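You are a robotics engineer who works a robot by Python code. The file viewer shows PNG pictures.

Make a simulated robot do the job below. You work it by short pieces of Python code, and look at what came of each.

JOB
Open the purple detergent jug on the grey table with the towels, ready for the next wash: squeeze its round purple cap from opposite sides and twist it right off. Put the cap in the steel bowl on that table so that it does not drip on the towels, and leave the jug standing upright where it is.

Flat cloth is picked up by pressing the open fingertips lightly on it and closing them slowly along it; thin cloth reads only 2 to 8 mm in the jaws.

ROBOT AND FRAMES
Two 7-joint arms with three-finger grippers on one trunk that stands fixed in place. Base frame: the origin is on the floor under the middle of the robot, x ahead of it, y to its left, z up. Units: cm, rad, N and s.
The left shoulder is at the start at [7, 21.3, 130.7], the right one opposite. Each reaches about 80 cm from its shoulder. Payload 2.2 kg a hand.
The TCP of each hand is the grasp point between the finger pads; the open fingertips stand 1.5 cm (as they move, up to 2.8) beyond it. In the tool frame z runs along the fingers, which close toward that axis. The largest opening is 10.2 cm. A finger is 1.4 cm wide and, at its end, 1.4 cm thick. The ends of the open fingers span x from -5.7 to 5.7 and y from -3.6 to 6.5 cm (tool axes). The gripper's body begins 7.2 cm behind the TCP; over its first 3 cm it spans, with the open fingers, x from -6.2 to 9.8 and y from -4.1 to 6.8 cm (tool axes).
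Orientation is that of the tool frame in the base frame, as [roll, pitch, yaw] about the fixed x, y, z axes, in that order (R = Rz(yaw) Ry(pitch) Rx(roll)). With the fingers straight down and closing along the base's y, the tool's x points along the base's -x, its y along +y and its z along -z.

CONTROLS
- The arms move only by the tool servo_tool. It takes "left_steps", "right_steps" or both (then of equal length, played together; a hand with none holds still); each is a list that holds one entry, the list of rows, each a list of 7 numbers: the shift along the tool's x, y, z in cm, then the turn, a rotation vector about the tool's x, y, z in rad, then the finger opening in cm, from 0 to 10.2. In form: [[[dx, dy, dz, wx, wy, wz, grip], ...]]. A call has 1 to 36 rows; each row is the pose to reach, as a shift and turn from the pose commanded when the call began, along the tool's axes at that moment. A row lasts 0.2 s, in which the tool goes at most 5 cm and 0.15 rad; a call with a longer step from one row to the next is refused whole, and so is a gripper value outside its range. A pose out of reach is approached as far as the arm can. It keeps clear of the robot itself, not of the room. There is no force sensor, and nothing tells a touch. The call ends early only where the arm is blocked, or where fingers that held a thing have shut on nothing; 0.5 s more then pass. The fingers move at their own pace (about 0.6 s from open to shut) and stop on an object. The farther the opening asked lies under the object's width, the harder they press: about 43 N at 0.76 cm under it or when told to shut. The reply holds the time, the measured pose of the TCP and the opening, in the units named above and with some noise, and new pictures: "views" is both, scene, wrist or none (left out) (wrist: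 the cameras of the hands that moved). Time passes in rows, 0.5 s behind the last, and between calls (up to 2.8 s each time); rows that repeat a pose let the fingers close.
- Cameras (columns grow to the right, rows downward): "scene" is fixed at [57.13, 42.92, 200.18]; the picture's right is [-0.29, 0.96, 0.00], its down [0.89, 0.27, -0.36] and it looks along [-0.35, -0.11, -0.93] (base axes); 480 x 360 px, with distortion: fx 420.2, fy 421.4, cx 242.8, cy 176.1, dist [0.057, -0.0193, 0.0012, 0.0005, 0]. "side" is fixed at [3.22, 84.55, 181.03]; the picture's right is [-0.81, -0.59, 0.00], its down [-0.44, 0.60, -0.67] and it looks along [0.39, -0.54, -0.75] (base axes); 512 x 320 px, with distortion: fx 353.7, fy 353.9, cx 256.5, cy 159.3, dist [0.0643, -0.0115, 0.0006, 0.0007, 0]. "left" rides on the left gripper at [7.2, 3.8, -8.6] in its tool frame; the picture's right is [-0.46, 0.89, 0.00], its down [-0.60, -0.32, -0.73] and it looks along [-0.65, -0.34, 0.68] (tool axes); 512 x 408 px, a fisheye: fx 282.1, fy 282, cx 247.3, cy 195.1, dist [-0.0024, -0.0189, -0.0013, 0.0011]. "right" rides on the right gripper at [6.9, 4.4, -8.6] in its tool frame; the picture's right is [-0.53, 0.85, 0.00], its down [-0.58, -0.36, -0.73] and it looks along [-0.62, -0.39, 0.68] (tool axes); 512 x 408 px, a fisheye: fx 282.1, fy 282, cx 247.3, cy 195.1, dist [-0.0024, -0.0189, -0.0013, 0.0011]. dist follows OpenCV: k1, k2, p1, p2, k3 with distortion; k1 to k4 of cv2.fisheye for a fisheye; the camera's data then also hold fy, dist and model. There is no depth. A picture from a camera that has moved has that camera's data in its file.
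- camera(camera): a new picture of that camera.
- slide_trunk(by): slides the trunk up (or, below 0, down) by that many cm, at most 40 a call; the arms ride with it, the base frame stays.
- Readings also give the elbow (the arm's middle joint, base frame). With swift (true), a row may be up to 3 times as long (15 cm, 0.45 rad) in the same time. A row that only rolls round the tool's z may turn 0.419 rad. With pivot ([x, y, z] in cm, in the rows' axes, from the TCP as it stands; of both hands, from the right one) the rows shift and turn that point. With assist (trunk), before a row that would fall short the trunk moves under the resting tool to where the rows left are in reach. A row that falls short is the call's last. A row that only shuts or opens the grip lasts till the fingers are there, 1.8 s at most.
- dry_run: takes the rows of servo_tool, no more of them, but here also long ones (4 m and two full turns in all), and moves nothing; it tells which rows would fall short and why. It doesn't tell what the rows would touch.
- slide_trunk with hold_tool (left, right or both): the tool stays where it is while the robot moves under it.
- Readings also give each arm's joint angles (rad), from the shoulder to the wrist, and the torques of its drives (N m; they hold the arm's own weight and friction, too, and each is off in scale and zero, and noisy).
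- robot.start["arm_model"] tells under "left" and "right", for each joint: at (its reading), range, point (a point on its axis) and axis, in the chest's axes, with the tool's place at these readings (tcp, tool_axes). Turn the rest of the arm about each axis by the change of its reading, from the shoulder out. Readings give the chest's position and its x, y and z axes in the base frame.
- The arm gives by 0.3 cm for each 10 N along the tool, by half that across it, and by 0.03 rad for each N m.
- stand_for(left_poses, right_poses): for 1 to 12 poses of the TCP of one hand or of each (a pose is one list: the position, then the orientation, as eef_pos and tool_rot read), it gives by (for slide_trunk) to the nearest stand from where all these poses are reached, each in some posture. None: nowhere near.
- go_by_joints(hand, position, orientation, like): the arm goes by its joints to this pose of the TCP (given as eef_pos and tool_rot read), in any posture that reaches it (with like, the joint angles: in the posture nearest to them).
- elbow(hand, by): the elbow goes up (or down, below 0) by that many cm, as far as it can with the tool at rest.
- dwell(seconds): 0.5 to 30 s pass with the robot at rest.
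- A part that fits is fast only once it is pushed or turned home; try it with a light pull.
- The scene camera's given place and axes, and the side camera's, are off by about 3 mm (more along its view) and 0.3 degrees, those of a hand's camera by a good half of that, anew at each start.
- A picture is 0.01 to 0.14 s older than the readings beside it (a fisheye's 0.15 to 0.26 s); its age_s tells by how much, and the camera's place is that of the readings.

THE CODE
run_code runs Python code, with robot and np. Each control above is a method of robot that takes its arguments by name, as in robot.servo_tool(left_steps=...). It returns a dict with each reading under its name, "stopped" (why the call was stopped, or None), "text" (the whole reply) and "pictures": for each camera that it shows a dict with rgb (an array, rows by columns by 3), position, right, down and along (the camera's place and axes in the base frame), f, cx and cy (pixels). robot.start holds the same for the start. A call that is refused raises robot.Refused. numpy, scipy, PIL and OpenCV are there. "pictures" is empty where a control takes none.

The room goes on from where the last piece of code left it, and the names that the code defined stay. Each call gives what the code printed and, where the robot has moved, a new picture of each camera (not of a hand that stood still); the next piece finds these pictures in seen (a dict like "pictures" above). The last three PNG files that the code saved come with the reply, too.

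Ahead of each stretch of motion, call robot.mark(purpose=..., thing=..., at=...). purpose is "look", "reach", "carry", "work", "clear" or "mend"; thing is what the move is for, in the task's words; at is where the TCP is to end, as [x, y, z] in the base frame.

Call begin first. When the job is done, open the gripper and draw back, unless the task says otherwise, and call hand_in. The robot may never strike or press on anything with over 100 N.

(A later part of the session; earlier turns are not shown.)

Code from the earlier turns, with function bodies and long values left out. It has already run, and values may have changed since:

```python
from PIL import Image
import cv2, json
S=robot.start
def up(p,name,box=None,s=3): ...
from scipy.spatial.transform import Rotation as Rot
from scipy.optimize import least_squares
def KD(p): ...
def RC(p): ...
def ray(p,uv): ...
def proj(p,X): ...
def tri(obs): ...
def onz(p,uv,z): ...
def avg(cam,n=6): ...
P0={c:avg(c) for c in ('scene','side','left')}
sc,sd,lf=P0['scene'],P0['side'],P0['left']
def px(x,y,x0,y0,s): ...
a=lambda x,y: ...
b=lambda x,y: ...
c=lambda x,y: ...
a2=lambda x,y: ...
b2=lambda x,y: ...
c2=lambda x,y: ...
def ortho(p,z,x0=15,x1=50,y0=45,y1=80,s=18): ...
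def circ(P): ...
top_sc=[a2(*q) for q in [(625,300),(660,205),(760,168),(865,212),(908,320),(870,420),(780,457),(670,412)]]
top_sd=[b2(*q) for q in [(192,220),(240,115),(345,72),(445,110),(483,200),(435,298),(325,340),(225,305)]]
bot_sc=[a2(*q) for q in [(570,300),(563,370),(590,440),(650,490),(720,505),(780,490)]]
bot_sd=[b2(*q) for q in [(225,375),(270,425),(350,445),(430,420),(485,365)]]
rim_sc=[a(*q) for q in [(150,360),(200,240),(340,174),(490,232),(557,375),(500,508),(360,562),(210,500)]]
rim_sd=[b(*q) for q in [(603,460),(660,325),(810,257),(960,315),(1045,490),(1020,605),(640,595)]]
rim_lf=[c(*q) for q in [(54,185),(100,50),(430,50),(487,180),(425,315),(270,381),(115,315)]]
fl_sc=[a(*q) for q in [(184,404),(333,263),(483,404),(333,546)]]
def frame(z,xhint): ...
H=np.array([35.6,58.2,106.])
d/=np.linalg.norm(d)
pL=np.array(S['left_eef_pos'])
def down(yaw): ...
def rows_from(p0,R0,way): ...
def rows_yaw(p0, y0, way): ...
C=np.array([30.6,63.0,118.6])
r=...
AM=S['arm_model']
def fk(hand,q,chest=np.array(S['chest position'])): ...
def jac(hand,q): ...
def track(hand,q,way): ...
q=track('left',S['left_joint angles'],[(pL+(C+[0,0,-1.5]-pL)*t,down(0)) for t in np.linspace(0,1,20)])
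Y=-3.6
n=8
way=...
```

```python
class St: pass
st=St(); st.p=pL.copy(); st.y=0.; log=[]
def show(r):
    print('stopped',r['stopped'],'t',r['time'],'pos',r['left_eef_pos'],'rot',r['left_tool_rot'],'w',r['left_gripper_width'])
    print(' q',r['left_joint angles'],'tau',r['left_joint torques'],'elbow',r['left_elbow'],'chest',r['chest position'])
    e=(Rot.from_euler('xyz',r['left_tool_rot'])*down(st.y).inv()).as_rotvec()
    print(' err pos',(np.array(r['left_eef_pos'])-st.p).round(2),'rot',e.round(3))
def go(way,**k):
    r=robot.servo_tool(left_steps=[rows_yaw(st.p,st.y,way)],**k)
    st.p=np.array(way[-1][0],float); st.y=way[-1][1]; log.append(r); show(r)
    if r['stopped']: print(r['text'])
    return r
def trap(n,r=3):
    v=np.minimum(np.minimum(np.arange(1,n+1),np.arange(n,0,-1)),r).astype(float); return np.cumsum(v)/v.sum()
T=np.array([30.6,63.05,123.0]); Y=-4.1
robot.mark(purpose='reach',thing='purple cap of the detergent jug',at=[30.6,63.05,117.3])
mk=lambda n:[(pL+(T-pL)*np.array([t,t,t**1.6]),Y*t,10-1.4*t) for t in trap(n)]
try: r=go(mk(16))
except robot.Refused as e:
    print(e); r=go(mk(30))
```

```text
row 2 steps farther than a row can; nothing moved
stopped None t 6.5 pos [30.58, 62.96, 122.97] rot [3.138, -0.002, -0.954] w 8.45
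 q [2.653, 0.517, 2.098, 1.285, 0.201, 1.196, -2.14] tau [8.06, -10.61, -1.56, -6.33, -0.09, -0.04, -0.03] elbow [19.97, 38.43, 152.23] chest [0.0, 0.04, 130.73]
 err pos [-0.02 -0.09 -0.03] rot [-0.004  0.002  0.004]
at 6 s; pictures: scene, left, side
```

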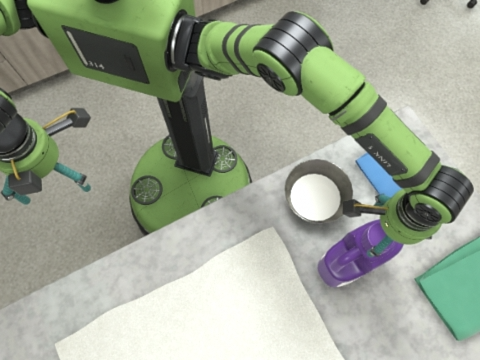

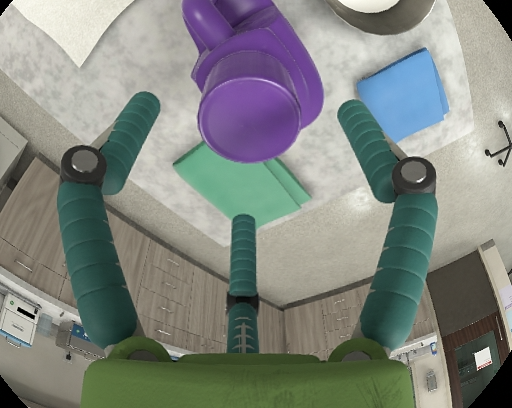

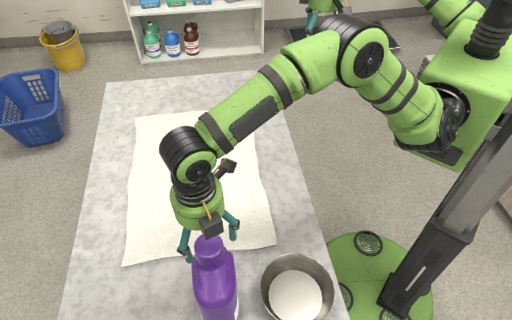

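```python
P1={c_:avg(c_) for c_ in ('left','scene','side')}
l1=P1['left']
up(l1,'a.png',(170,0,340,175),6)
def purple(im):
    im=np.asarray(im,float); return (im[...,0]+im[...,2])/2-im[...,1]
from scipy.ndimage import map_coordinates
def edge_pts(p,c0,angs,r0,r1):
    m=purple(p['rgb']); out=[]
    for t in angs:
        rs=np.arange(r0,r1,.1); v=map_coordinates(m,[c0[1]+rs*np.sin(t),c0[0]+rs*np.cos(t)],order=1)
        h=(v[:15].mean()+v[-15:].mean())/2; i=np.where(v>h)[0][-1]
        out.append((c0[0]+rs[i]*np.cos(t),c0[1]+rs[i]*np.sin(t)))
    return np.array(out)
E=edge_pts(l1,(249,118),np.radians(np.arange(20,185,8)),38,58)
for z in (118,118.3,118.6,118.9): print(z,circ(onz(l1,E,z)))
def reads(n=10):
    rs=[robot.camera(camera='side') for _ in range(n)]
    return {k:np.mean([r[k] for r in rs],0) for k in ('left_eef_pos','left_joint angles','left_joint torques','left_gripper_width') if k in rs[0]},rs
m0,rs=reads(); print(m0); print(rs[0]['text'])
```

```text
118 (array([30.37, 63.44]), 2.94)
118.3 (array([30.4 , 63.25]), 2.88)
118.6 (array([30.43, 63.07]), 2.81)
118.9 (array([30.46, 62.88]), 2.75)
{}
taken
at 6 s; pictures: a.png
```

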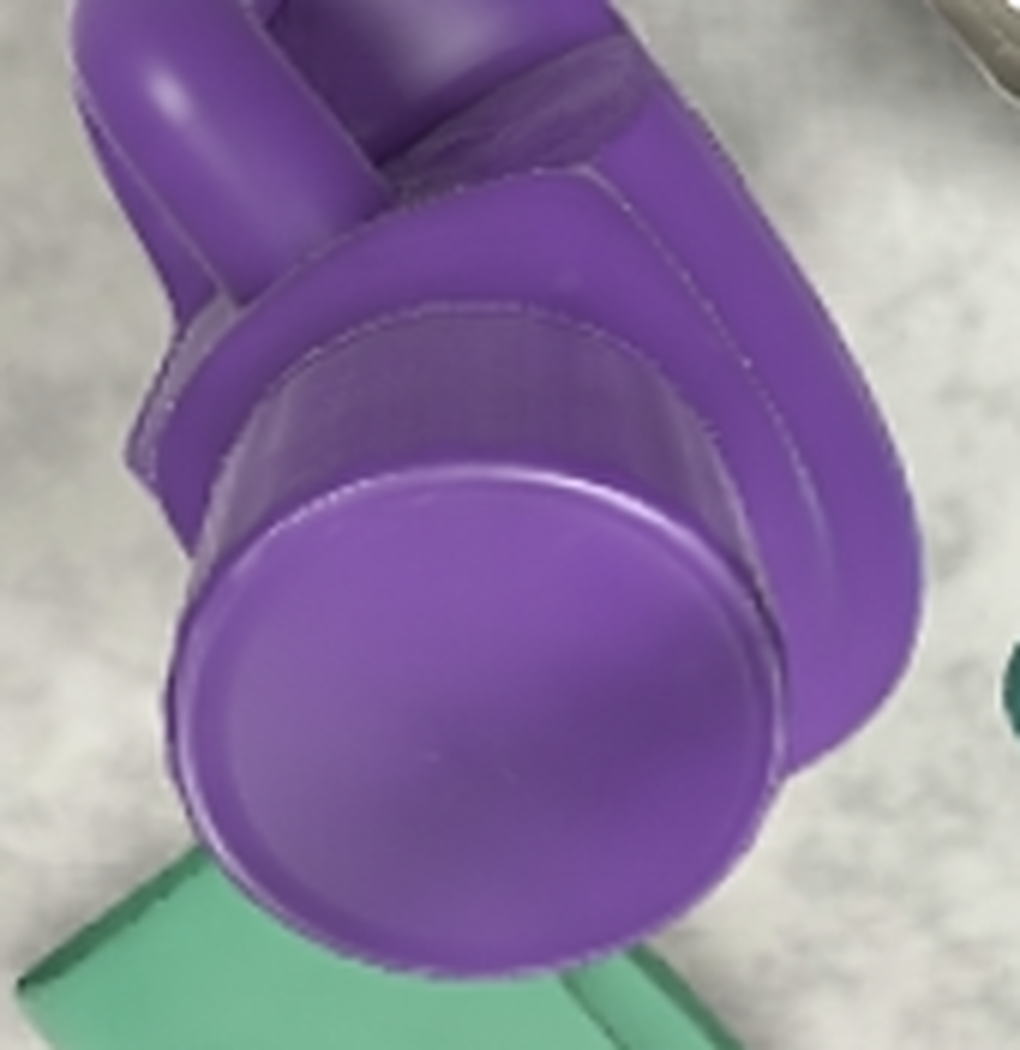

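```python
d1=lambda x,y:px(x,y,170,0,6)
bot=[d1(*q) for q in [(222,470),(255,405),(310,352),(380,318),(480,302),(570,316),(650,360),(715,435)]]
for z in (113.5,114,114.5,115): print(z,circ(onz(l1,bot,z)))
# fingertips from both openings
def teal(im):
    im=np.asarray(im,float); return ((im[...,1]+im[...,2])/2-im[...,0])
from scipy.ndimage import label, distance_transform_edt as edt
Rm=Rot.from_euler('xyz',log[-1]['left_tool_rot']); pm=np.array(log[-1]['left_eef_pos'])
print('cam in tool',down(st.y).inv().apply(l1['position']-st.p))
im=cv2.resize(l1['rgb'].astype(np.uint8),None,fx=4,fy=4,interpolation=cv2.INTER_CUBIC)
for ang in (90,210,330):
    for zz in (-2,-1,0,1,1.3):
        X=st.p+down(st.y).apply([4.92*np.cos(np.radians(ang)),4.92*np.sin(np.radians(ang)),zz]); u=(proj(l1,X)+.5)*4
        rr=0.7/np.linalg.norm(X-l1['position'])*282*4
        cv2.circle(im,tuple(int(v) for v in u),int(rr) if zz==1.3 else 2,(255,0,0),1)
Image.fromarray(im[250:1250,300:1700]).save('a.png')
```

```text
113.5 (array([30.35, 63.53]), 3.11)
114 (array([30.39, 63.29]), 3.02)
114.5 (array([30.42, 63.06]), 2.94)
115 (array([30.46, 62.82]), 2.85)
cam in tool [ 7.23404428  3.81081401 -8.72      ]
at 6 s; pictures: a.png
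```

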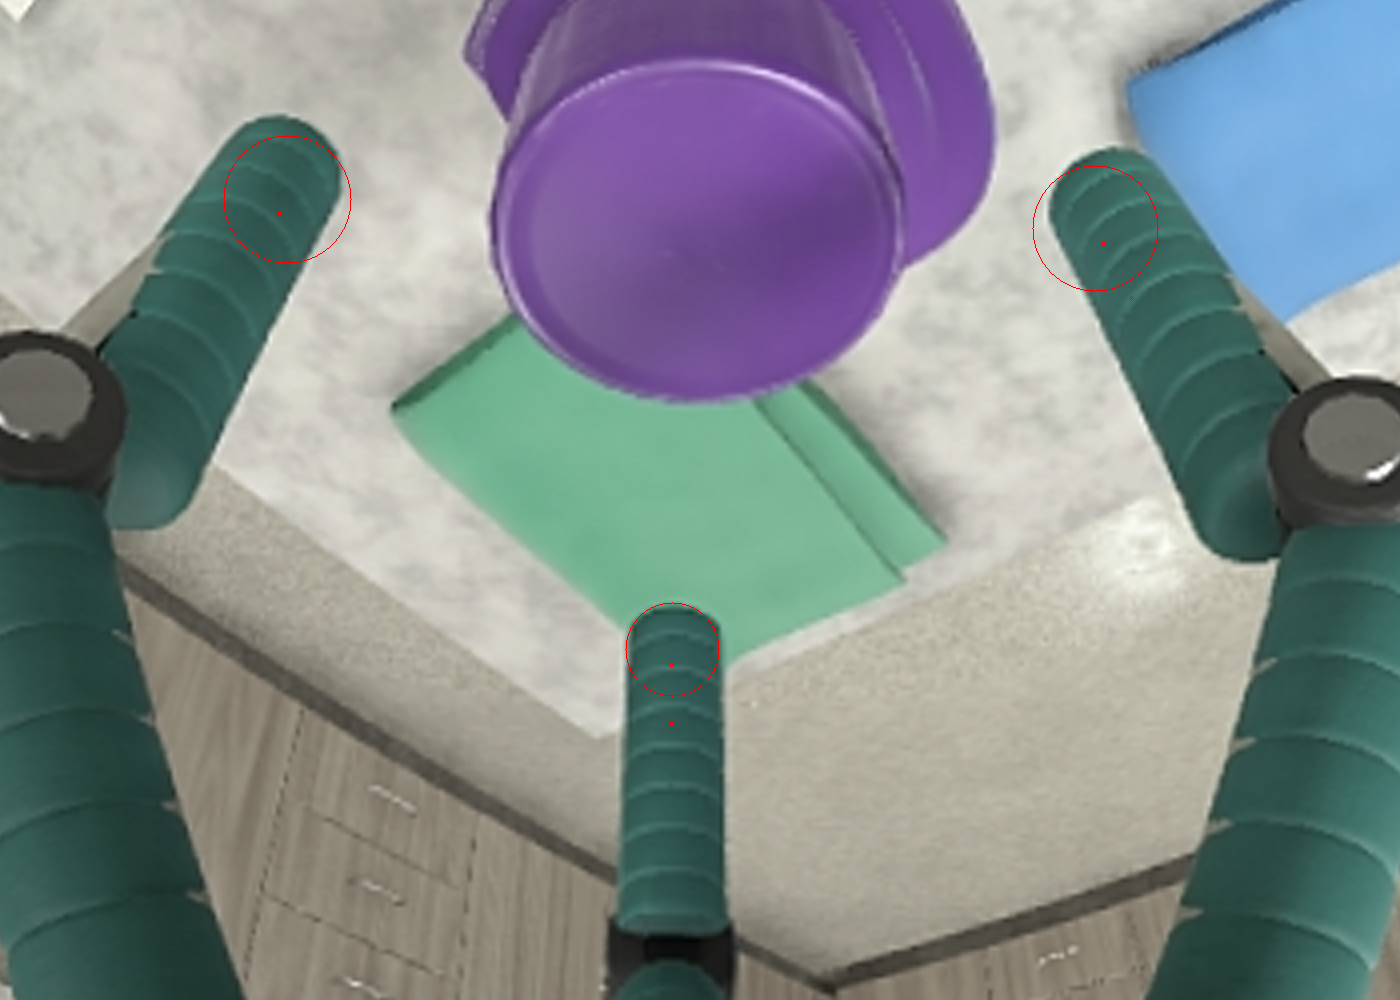

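```python
G=np.array([30.45,63.07,117.6])
robot.mark(purpose='reach',thing='purple cap of the detergent jug',at=G.tolist())
p0=st.p.copy()
way=[(p0+(G-p0)*np.array([min(1,2*t),min(1,2*t),t]),st.y,g) for t,g in ((.25,8.3),(.6,7.9),(.88,7.5),(1,7.1))]+[(G,st.y,6.2),(G,st.y,4.5)]
r=go(way)
```

```text
stopped None t 8.7 pos [30.39, 63.04, 117.61] rot [3.137, 0.005, -0.956] w 5.33
 q [2.599, 0.56, 2.138, 1.375, 0.218, 1.038, -2.157] tau [8.95, -11.51, -1.96, -6.68, 0.13, -0.38, 0.02] elbow [20.7, 39.38, 150.57] chest [-0.03, -0.02, 130.72]
 err pos [-0.06 -0.03  0.01] rot [0.001 0.007 0.002]
at 9 s; pictures: scene, left, side
```

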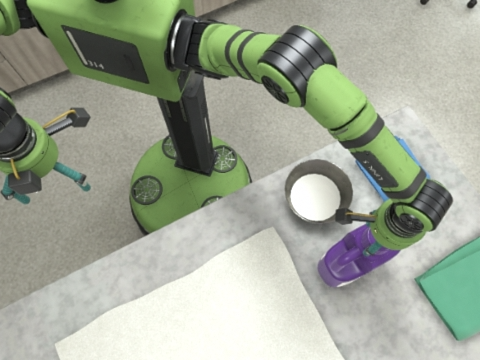

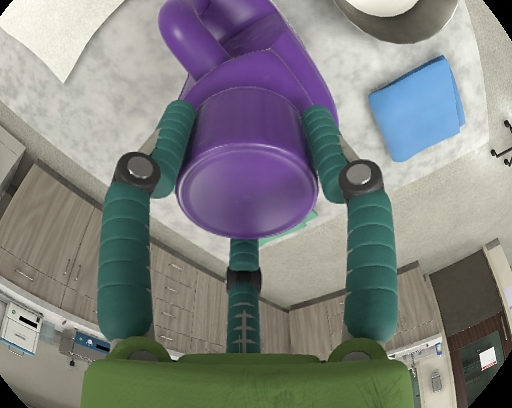

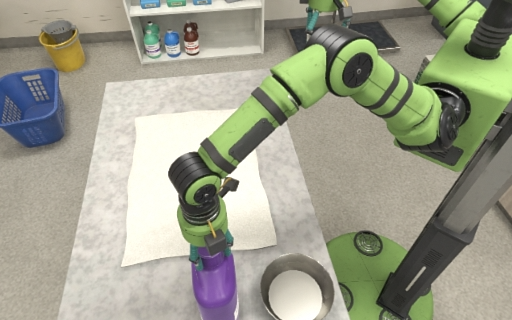

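```python
P2={c_:avg(c_,4) for c_ in ('left','scene','side')}
robot.mark(purpose='work',thing='purple cap of the detergent jug',at=G.tolist())
y0=st.y; ez=np.array([0,0,1.])
way=[(G-.4*ez,y0,0),(G-.8*ez,y0,0)]+[(G-.8*ez,y0+d_,0) for d_ in (.04,.10,.17,.24,.30)]
r=go(way)
P3={c_:avg(c_,4) for c_ in ('left','scene','side')}
def pair(A,B,cam,box,s,name):
    ims=[Image.fromarray(np.asarray(P[cam]['rgb']).astype(np.uint8)).crop(box) for P in (A,B)]
    Image.fromarray(np.hstack([np.asarray(i.resize((int(i.width*s),int(i.height*s)),Image.LANCZOS)) for i in ims])).save(name)
pair(P2,P3,'scene',(305,205,415,300),6,'a.png'); pair(P2,P3,'left',(140,0,360,250),3,'b.png')
```

```text
stopped None t 10.6 pos [30.44, 63.03, 117.62] rot [3.14, 0.006, -0.675] w 5.33
 q [2.539, 0.543, 2.103, 1.358, 0.311, 1.059, -1.936] tau [5.73, -6.33, -1.2, -2.52, 0.67, -0.33, 0.43] elbow [22.31, 39.17, 150.46] chest [-0.17, -0.25, 130.75]
 err pos [-0.01 -0.04  0.82] rot [ 0.002  0.006 -0.017]
at 11 s; pictures: scene, left, side, a.png, b.png
```

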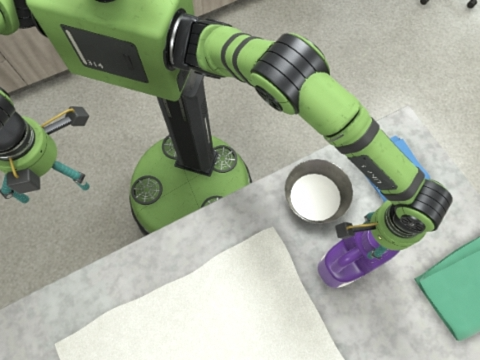

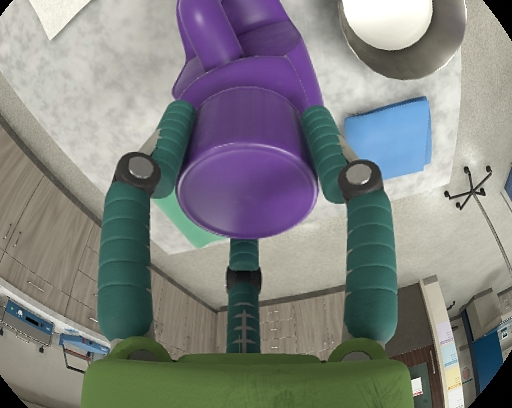

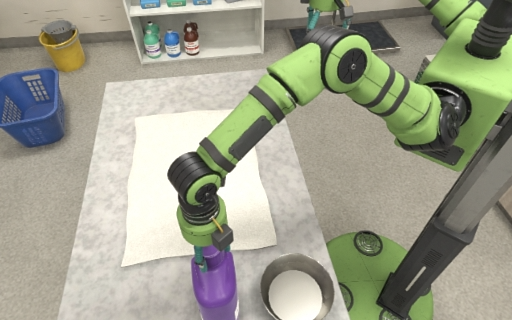

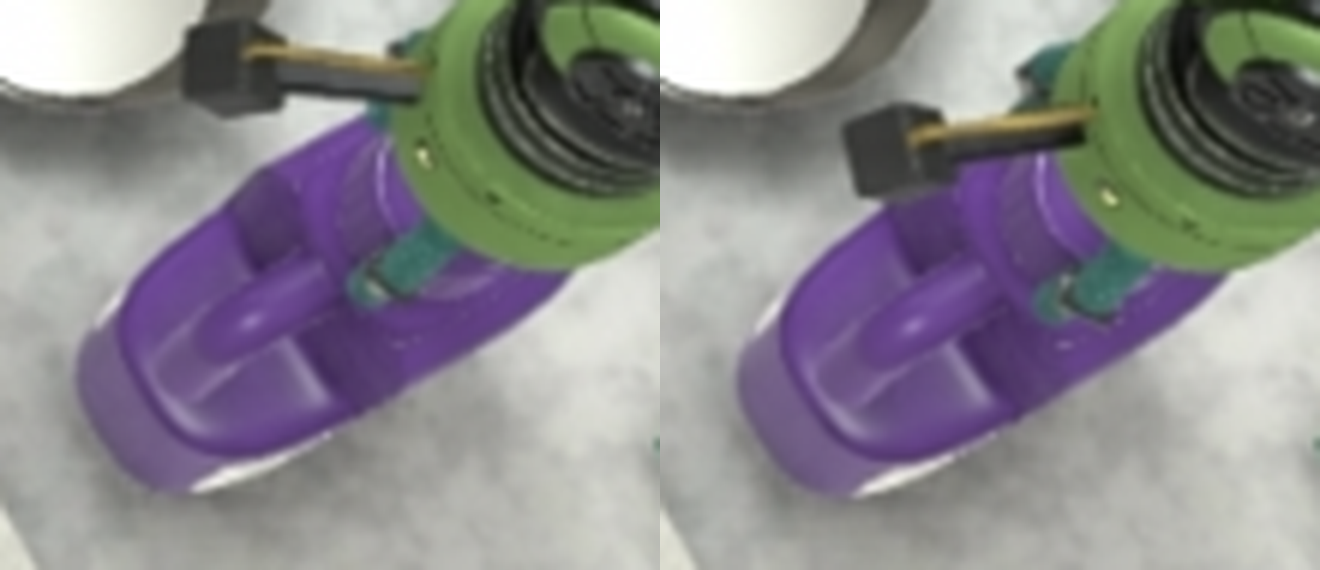

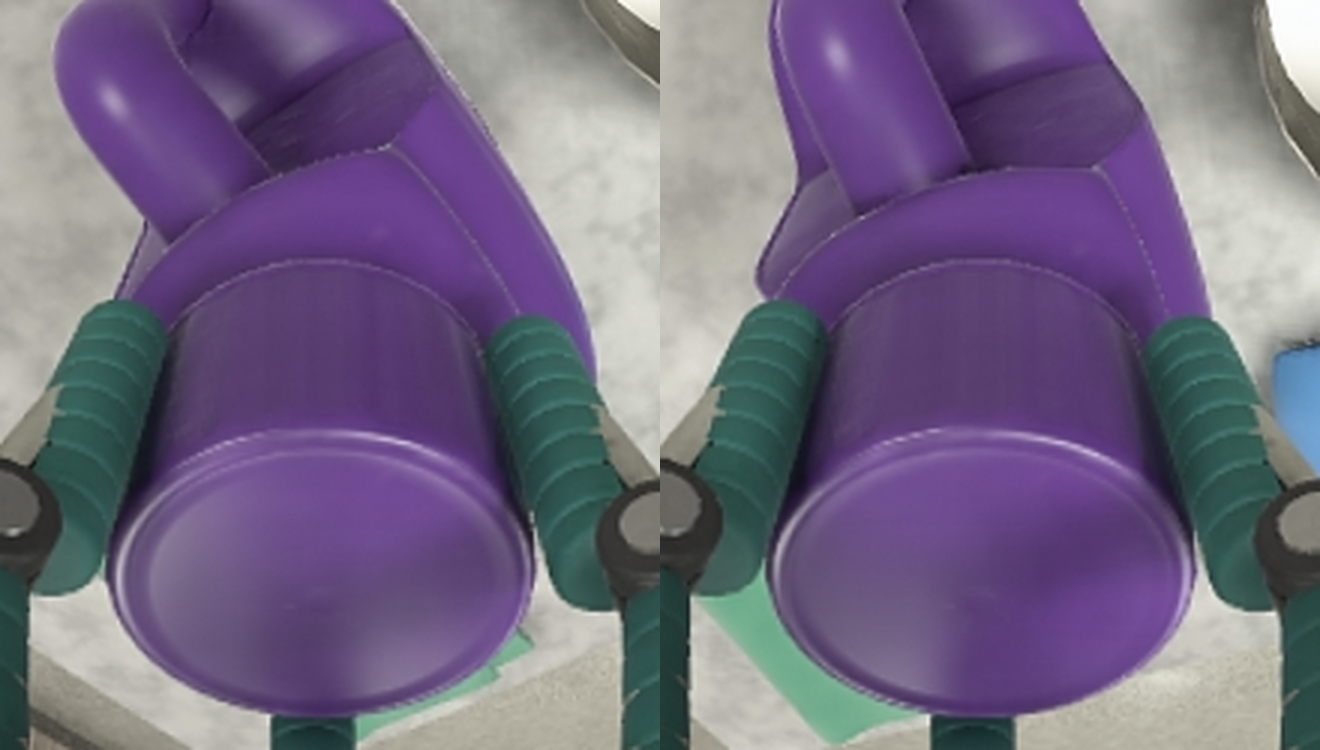

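```python
def twist(dy,dz,n):
    p0=st.p.copy(); y=st.y
    return go([(p0+dz*t*ez,y+dy*t,0) for t in trap(n,2)])
robot.mark(purpose='work',thing='purple cap of the detergent jug',at=(G+.2*ez).tolist())
r=twist(2.5,0.2,18)
P4={c_:avg(c_,4) for c_ in ('left','scene','side')}
pair(P2,P4,'scene',(305,205,415,300),6,'a.png'); pair(P2,P4,'left',(140,0,360,250),3,'b.png')
```

```text
stopped None t 14.7 pos [30.41, 62.98, 117.71] rot [3.138, 0.004, 1.835] w 5.33
 q [2.147, 0.407, 1.768, 1.358, 0.944, 1.311, 0.209] tau [6.73, -3.73, -3.38, -0.82, -0.03, -0.21, 0.14] elbow [29.67, 35.8, 145.11] chest [-0.18, -0.3, 130.64]
 err pos [-0.04 -0.09  0.71] rot [-0.003 -0.005 -0.007]
at 15 s; pictures: scene, left, side, a.png, b.png
```

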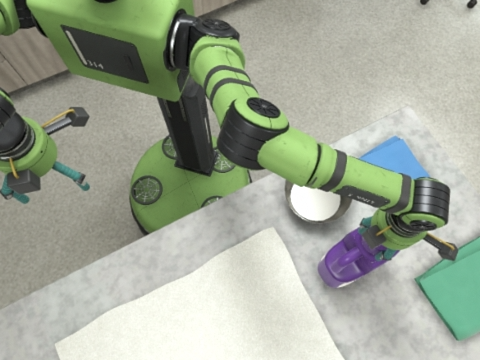

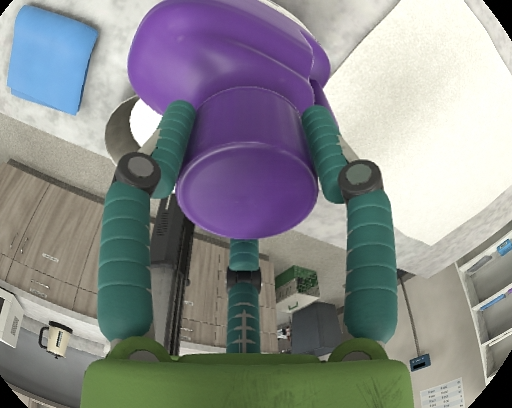

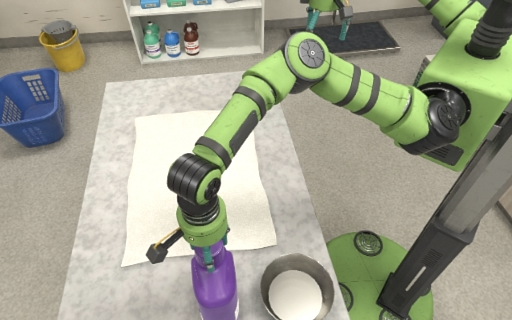

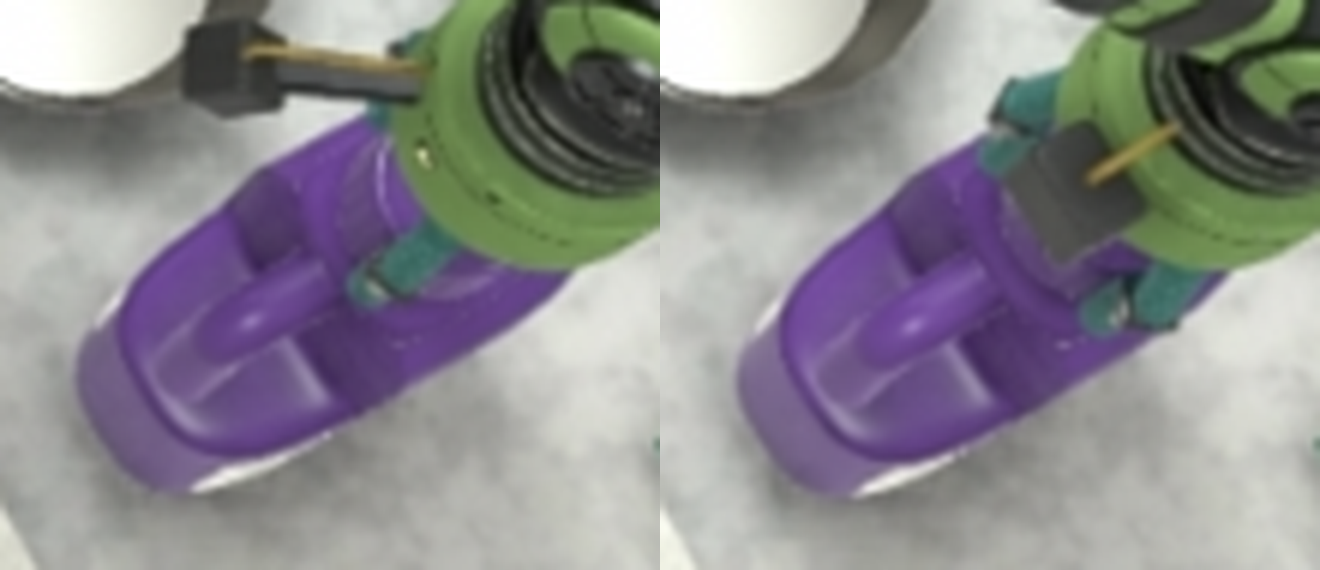

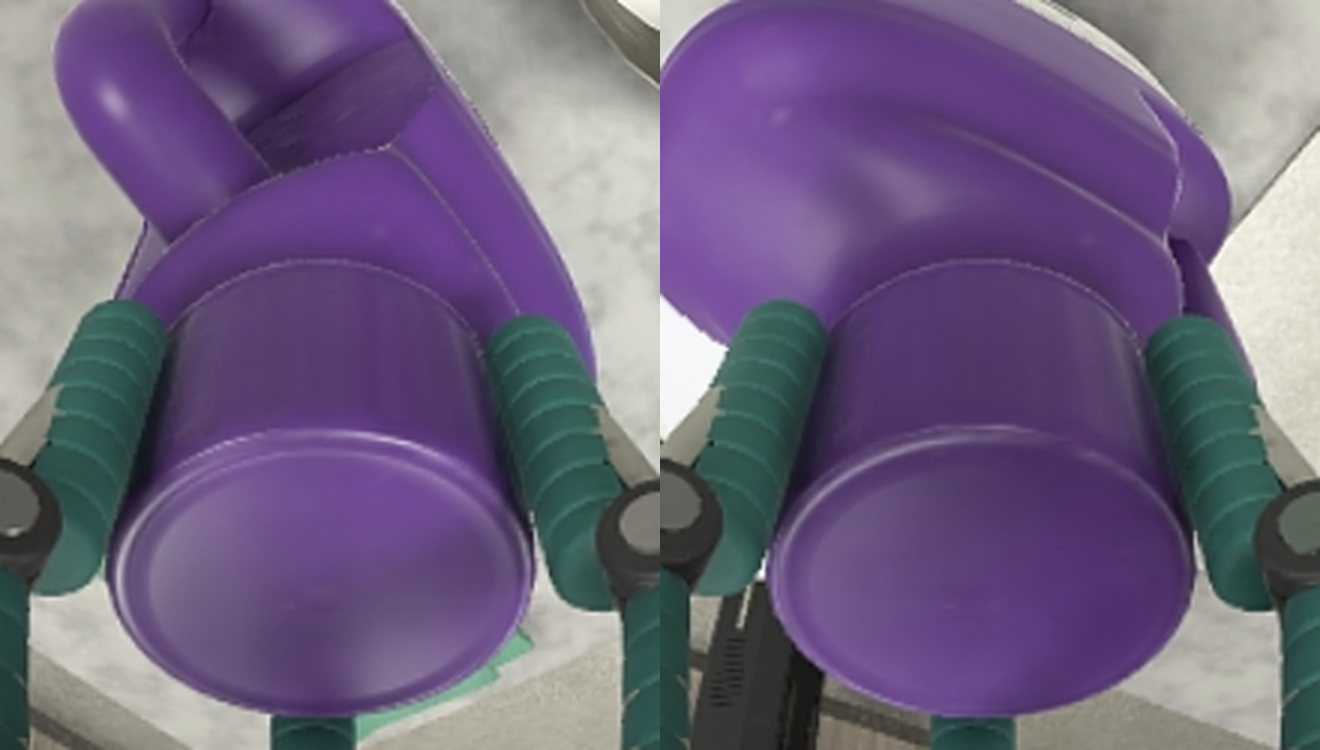

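```python
p0=st.p.copy(); y=st.y
print(robot.dry_run(left_steps=[rows_yaw(st.p,st.y,[(p0+.75*t*ez,y+2.85*t,0) for t in trap(21,2)])])['text'])
robot.mark(purpose='work',thing='purple cap of the detergent jug',at=(G+.25*ez).tolist())
r=twist(2.85,0.75,21)
P5={c_:avg(c_,4) for c_ in ('left','scene','side')}
pair(P2,P5,'scene',(305,205,415,300),6,'a.png'); pair(P2,P5,'left',(140,0,360,250),3,'b.png')
```

```text
every row is in reach
stopped None t 19.5 pos [30.35, 62.96, 117.87] rot [3.141, 0.005, -1.588] w 5.33
 q [1.852, 0.379, 1.517, 1.37, 1.306, 1.571, 2.937] tau [10.55, -2.63, -7.37, -2.0, 0.35, -0.43, 0.06] elbow [32.94, 35.34, 138.42] chest [-0.04, -0.14, 130.69]
 err pos [-0.1  -0.11  0.12] rot [0.005 0.    0.004]
at 19 s; pictures: scene, left, side, a.png, b.png
```

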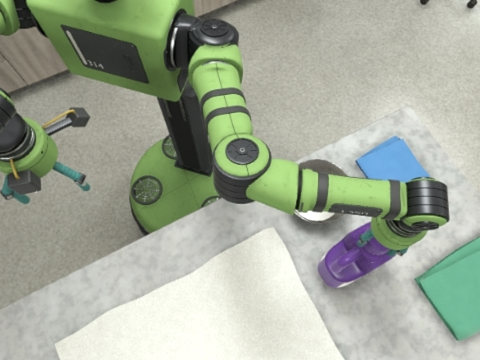

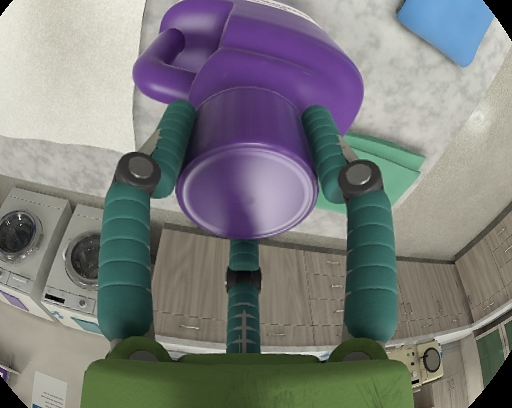

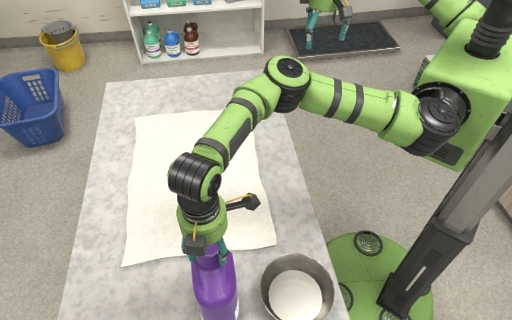

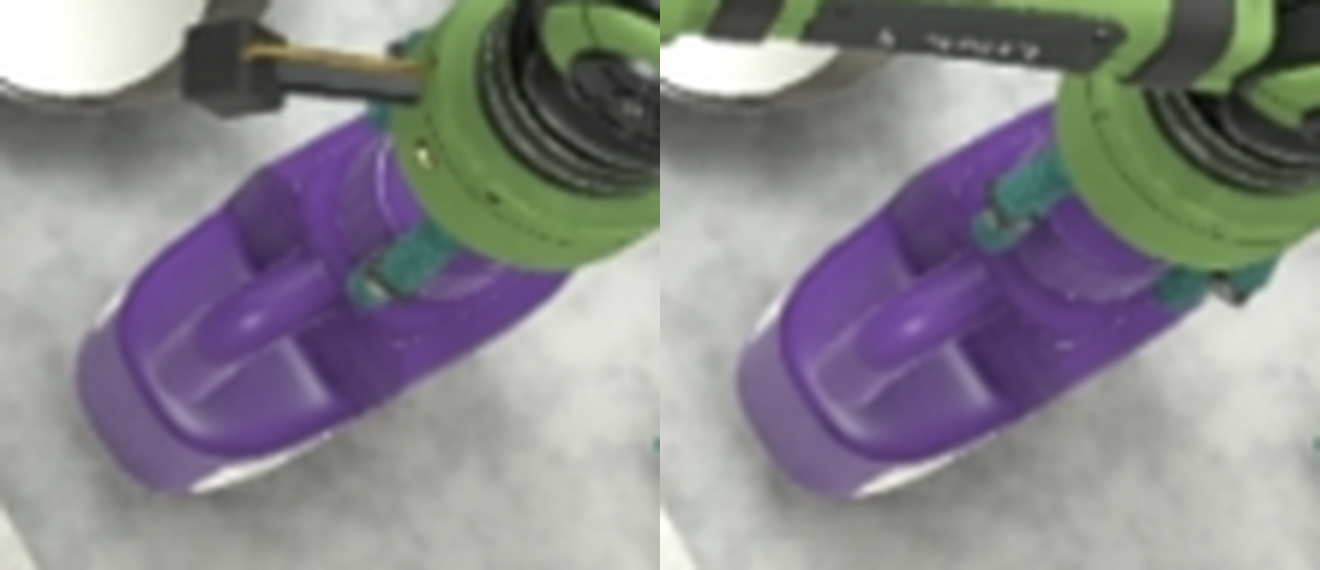

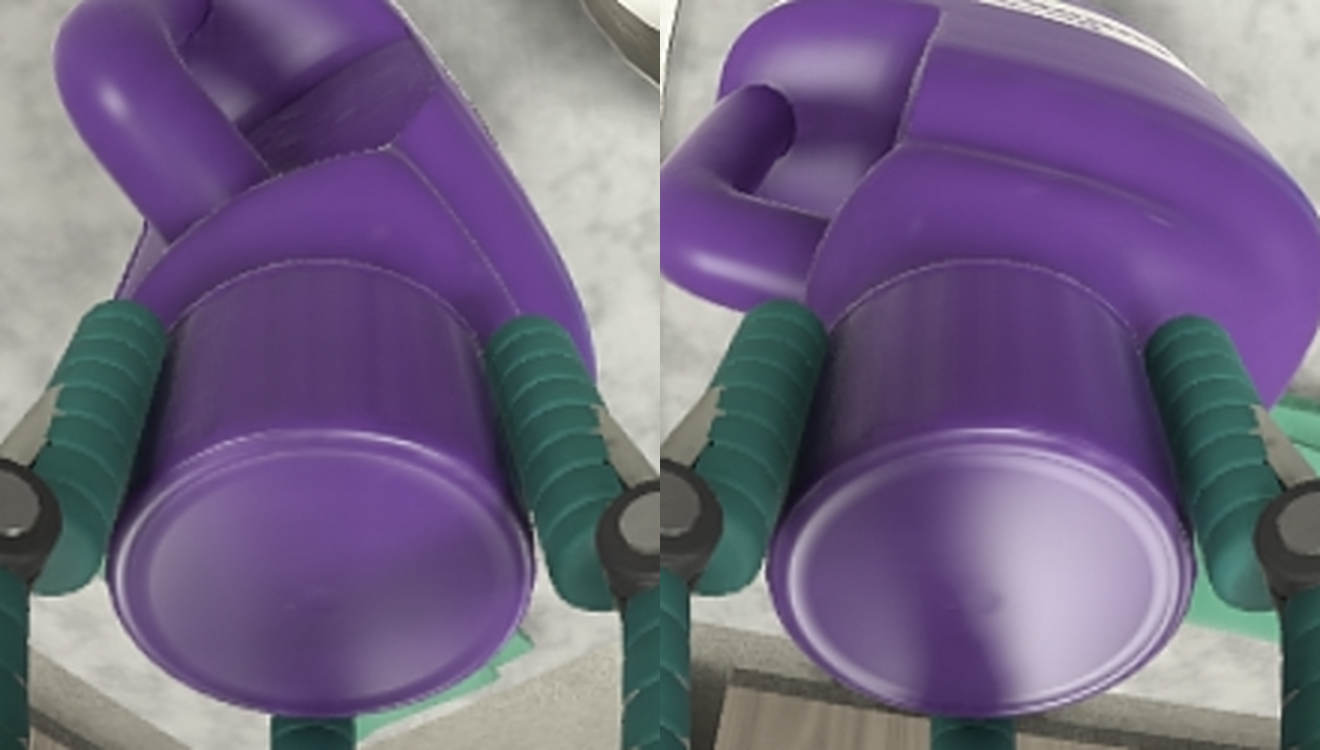

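```python
T=np.array([G[0],G[1],118.35])
robot.mark(purpose='work',thing='purple cap of the detergent jug',at=T.tolist())
r=go([((st.p+T)/2,st.y,0),(T,st.y,0)])
P6={c_:avg(c_,4) for c_ in ('left','scene','side')}
pair(P5,P6,'scene',(305,205,415,300),6,'a.png'); pair(P5,P6,'left',(120,0,380,250),2.6,'b.png')
J=jac('left',r['left_joint angles']); dt=np.array(r['left_joint torques'])-log[-2]['left_joint torques']
print('wrench change',np.linalg.lstsq(J.T,dt,rcond=None)[0].round(2))
```

```text
stopped None t 20.4 pos [30.46, 63.07, 118.33] rot [-3.141, 0.005, -1.588] w 5.33
 q [1.859, 0.377, 1.508, 1.367, 1.302, 1.576, 2.939] tau [12.02, -3.79, -8.31, -1.48, -0.06, -0.05, -0.03] elbow [32.87, 35.33, 138.47] chest [-0.02, -0.15, 130.76]
 err pos [ 0.01  0.   -0.02] rot [ 0.005 -0.001  0.004]
wrench change [-2.68 -6.77  4.68  0.84 -0.5  -0.15]
at 20 s; pictures: scene, left, side, a.png, b.png
```

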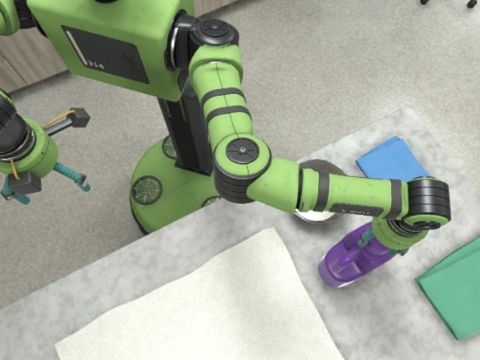

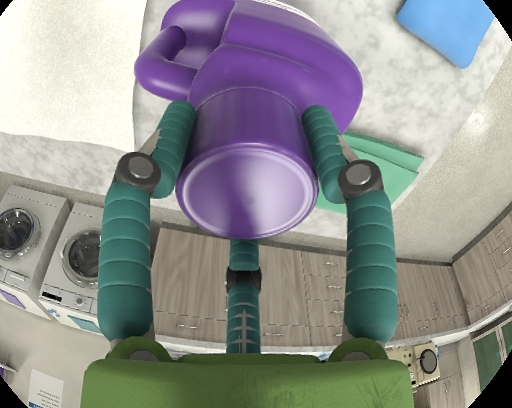

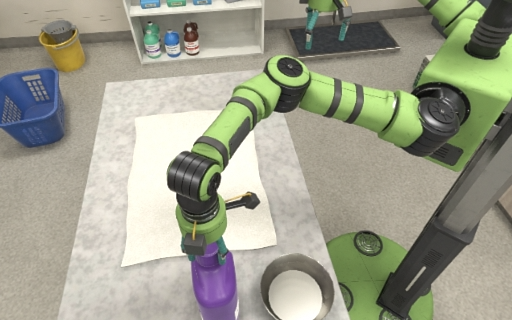

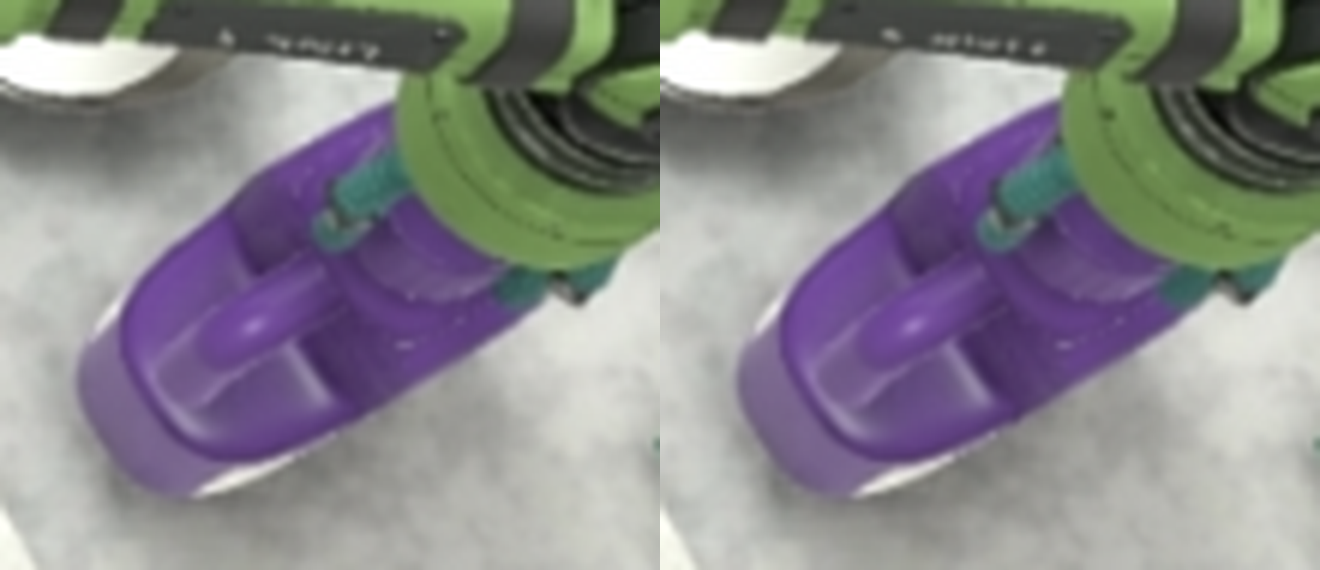

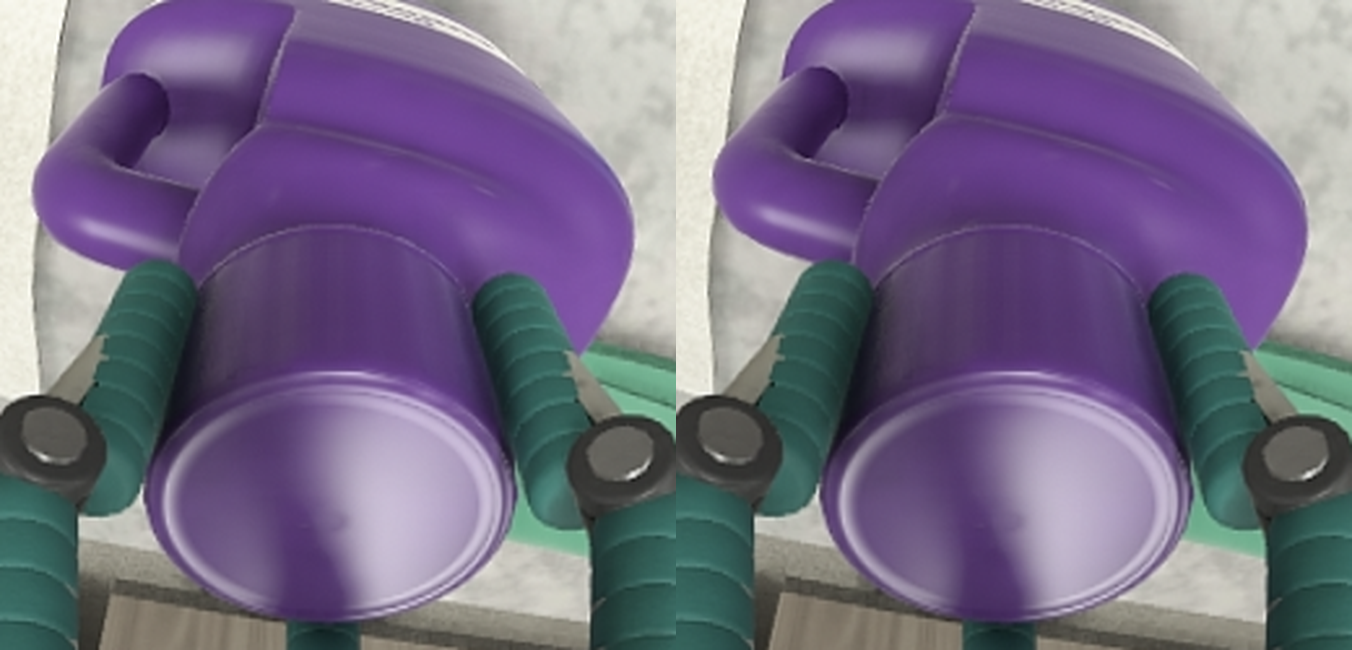

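```python
def floor_edges(p,c,R,z,angs):
    g=np.asarray(p['rgb'],float).mean(2); out=[]
    for t in angs:
        rs=np.arange(R-.9,R+.9,.02); uv=proj(p,np.c_[c[0]+rs*np.cos(t),c[1]+rs*np.sin(t),np.full(len(rs),z)])
        if uv.min()<2 or uv[:,0].max()>g.shape[1]-3 or uv[:,1].max()>g.shape[0]-3: continue
        v=map_coordinates(g,[uv[:,1],uv[:,0]],order=1); hi=v[:15].mean(); lo=v[30:].min()
        if hi-lo<45: continue
        i=np.where(v<(hi+lo)/2)[0][0]; out.append(uv[i])
    return np.array(out)
views=[('sc',sc),('sd',sd),('l0',lf),('l3',P3['left']),('l2',P2['left'])]
Es=[floor_edges(p,(15.75,50.95),6.86,89.6,np.radians(np.arange(0,360,6))) for _,p in views]
print([len(e) for e in Es])
def fit(idx):
    def res(x): return np.concatenate([np.linalg.norm(onz(views[i][1],Es[i],x[2])[:,:2]-x[:2],axis=1)-x[3] for i in idx])
    s=least_squares(res,[15.75,50.95,89.6,6.86],loss='soft_l1',f_scale=.05); return s.x.round(2),np.median(abs(s.fun)).round(3)
print(fit([0,1,2,3]),fit([2,3]),fit([2,3,4]),fit([0,1]))
from scipy.interpolate import CubicSpline
B=np.array([15.75,50.9])
def carry(zend):
    p0=st.p; u=lambda f,z:np.r_[p0[:2]+(B-p0[:2])*f,z]
    pts=[(0,119.0),(0,120.3),(0,121.9),(.01,123.4),(.07,124.6),(.18,125.1),(.33,124.8),(.50,123.7),(.66,121.8),(.80,119.1),(.90,115.7),(.96,111.9),(.99,107.9),(1,104.0),(1,100.5),(1,97.6),(1,95.4),(1,zend+1.2),(1,zend+.5),(1,zend+.2),(1,zend)]
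    return [(u(f,z),st.y-.5*f,0) for f,z in pts]
way=carry(92.7)
print(robot.dry_run(left_steps=[rows_yaw(st.p,st.y,way)])['text'])
q=track('left',log[-1]['left_joint angles'],[(p,down(y)) for p,y,_ in way]); print(q.round(2),fk('left',q)[2][3])
```

```text
[60, 43, 27, 32, 13]
(array([15.75, 50.79, 90.06,  6.82]), np.float64(0.105)) (array([15.76, 50.63, 90.38,  6.73]), np.float64(0.058)) (array([15.7 , 50.72, 90.34,  6.73]), np.float64(0.094)) (array([15.88, 50.99, 89.85,  6.89]), np.float64(0.164))
every row is in reach
[1.62 0.45 2.2  2.05 1.87 0.97 1.62] [ 33.28246215  36.45016238 130.38813123]
at 20 s; pictures: scene, side
```

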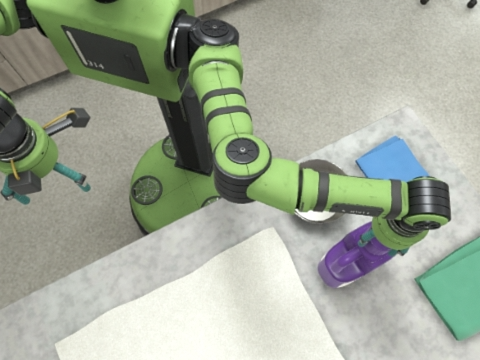

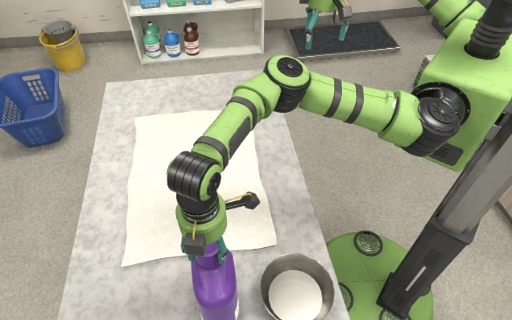

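```python
B=np.array([15.75,50.8]); way=carry(93.05)
robot.mark(purpose='carry',thing='purple cap to the steel bowl',at=[15.75,50.8,93.05])
r=go(way[:4])
```

```text
stopped None t 21.7 pos [30.2, 62.86, 123.37] rot [-3.138, 0.006, -1.598] w 5.33
 q [1.944, 0.379, 1.412, 1.307, 1.243, 1.669, 2.953] tau [11.69, -4.54, -7.95, -2.21, -0.1, 0.0, -0.03] elbow [31.75, 35.46, 141.12] chest [-0.03, -0.14, 130.76]
 err pos [-0.1  -0.09 -0.03] rot [ 0.006 -0.004 -0.001]
at 22 s; pictures: scene, left, side
```

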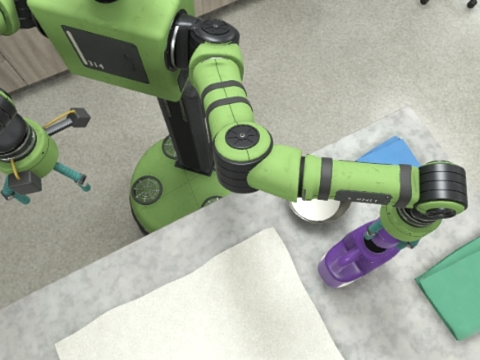

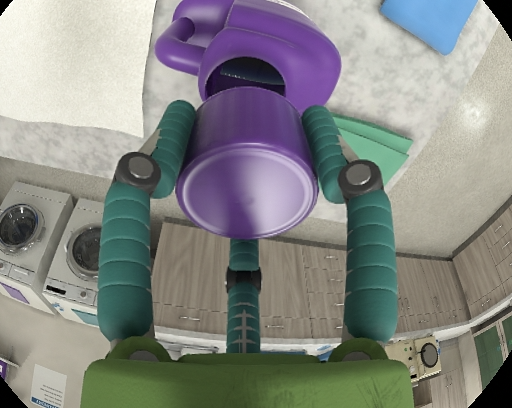

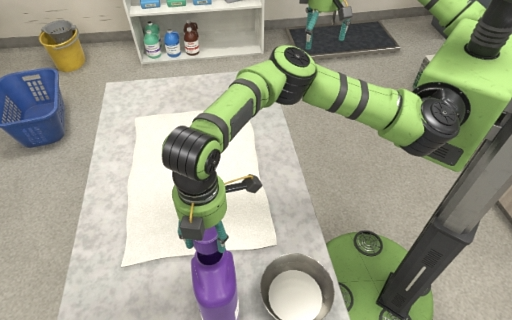

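```python
p0=st.p.copy(); zend=93.05
pts=[(.05,123.4),(.16,123.2),(.32,122.5),(.50,121.0),(.67,118.7),(.81,115.7),(.91,112.1),(.97,108.2),(1,104.2),(1,100.6),(1,97.6),(1,95.4),(1,zend+1.1),(1,zend+.5),(1,zend+.2),(1,zend)]
way=[(np.r_[p0[:2]+(B-p0[:2])*f,z],st.y-.4*f,0) for f,z in pts]
d_=robot.dry_run(left_steps=[rows_yaw(st.p,st.y,way)])['text']; print(d_)
if d_.startswith('every'):
    robot.mark(purpose='carry',thing='purple cap to the steel bowl',at=[15.75,50.8,zend])
    r=go(way)
```

```text
every row is in reach
stopped None t 25.2 pos [15.84, 50.68, 93.42] rot [3.137, 0.001, -1.999] w 5.33
 q [1.621, 0.424, 2.18, 2.066, 1.859, 0.998, 1.724] tau [7.62, 0.18, -5.12, 0.16, 0.14, -0.25, -0.05] elbow [33.66, 36.16, 130.21] chest [-0.09, -0.08, 130.6]
 err pos [ 0.09 -0.12  0.37] rot [ 0.003  0.004 -0.002]
at 25 s; pictures: scene, left, side
```

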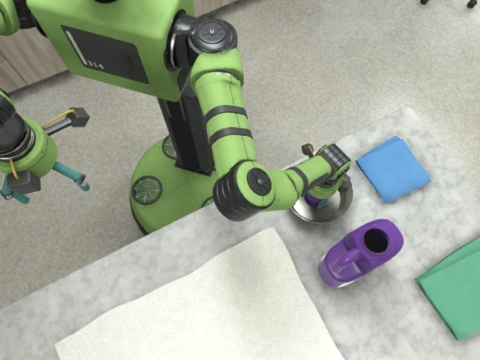

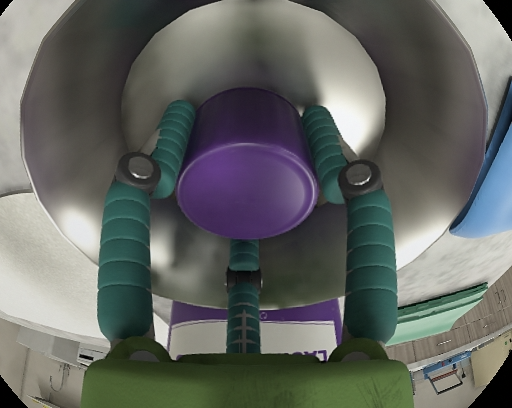

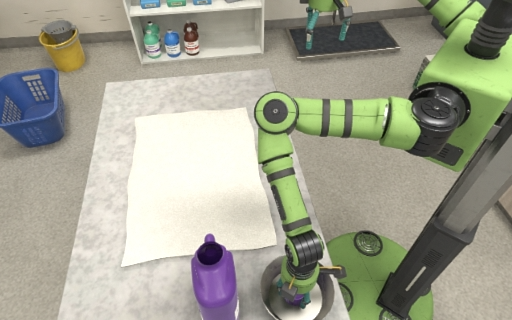

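```python
p=np.array([15.78,50.76,93.38]); y=st.y
E_=np.array([11.5,47.5,117.])
way=[(p,y,0),(p,y,7.8),(p+1.2*ez,y,8.2),(p+3.6*ez,y,8.2),(p+7*ez,y,8.2),(p+[-.3,-.2,11],y,8.8),(p+[-1.1,-.8,15],y,9.4),(p+[-2.3,-1.7,18.8],y,10),(p+[-3.5,-2.6,21.8],y,10),(E_,y,10)]
d_=robot.dry_run(left_steps=[rows_yaw(st.p,st.y,way)])['text']; print(d_)
if d_.startswith('every'):
    robot.mark(purpose='clear',thing='purple cap in the steel bowl',at=E_.tolist())
    r=go(way)
    P7={c_:avg(c_,4) for c_ in ('left','scene','side')}
    pair(P0,P7,'scene',(260,125,480,345),3,'a.png'); pair(P0,P7,'side',(160,200,360,320),3.4,'b.png')
```

```text
every row is in reach
stopped None t 27.9 pos [11.7, 47.35, 116.96] rot [-3.141, 0.003, -1.996] w 9.79
 q [2.009, 0.201, 1.365, 2.361, 1.192, 1.346, 1.721] tau [7.16, -3.12, -6.81, -2.72, -0.12, -0.01, 0.03] elbow [33.16, 30.08, 143.56] chest [-0.04, 0.04, 130.63]
 err pos [ 0.2  -0.15 -0.04] rot [ 0.002 -0.002  0.001]
at 28 s; pictures: scene, left, side, a.png, b.png
```

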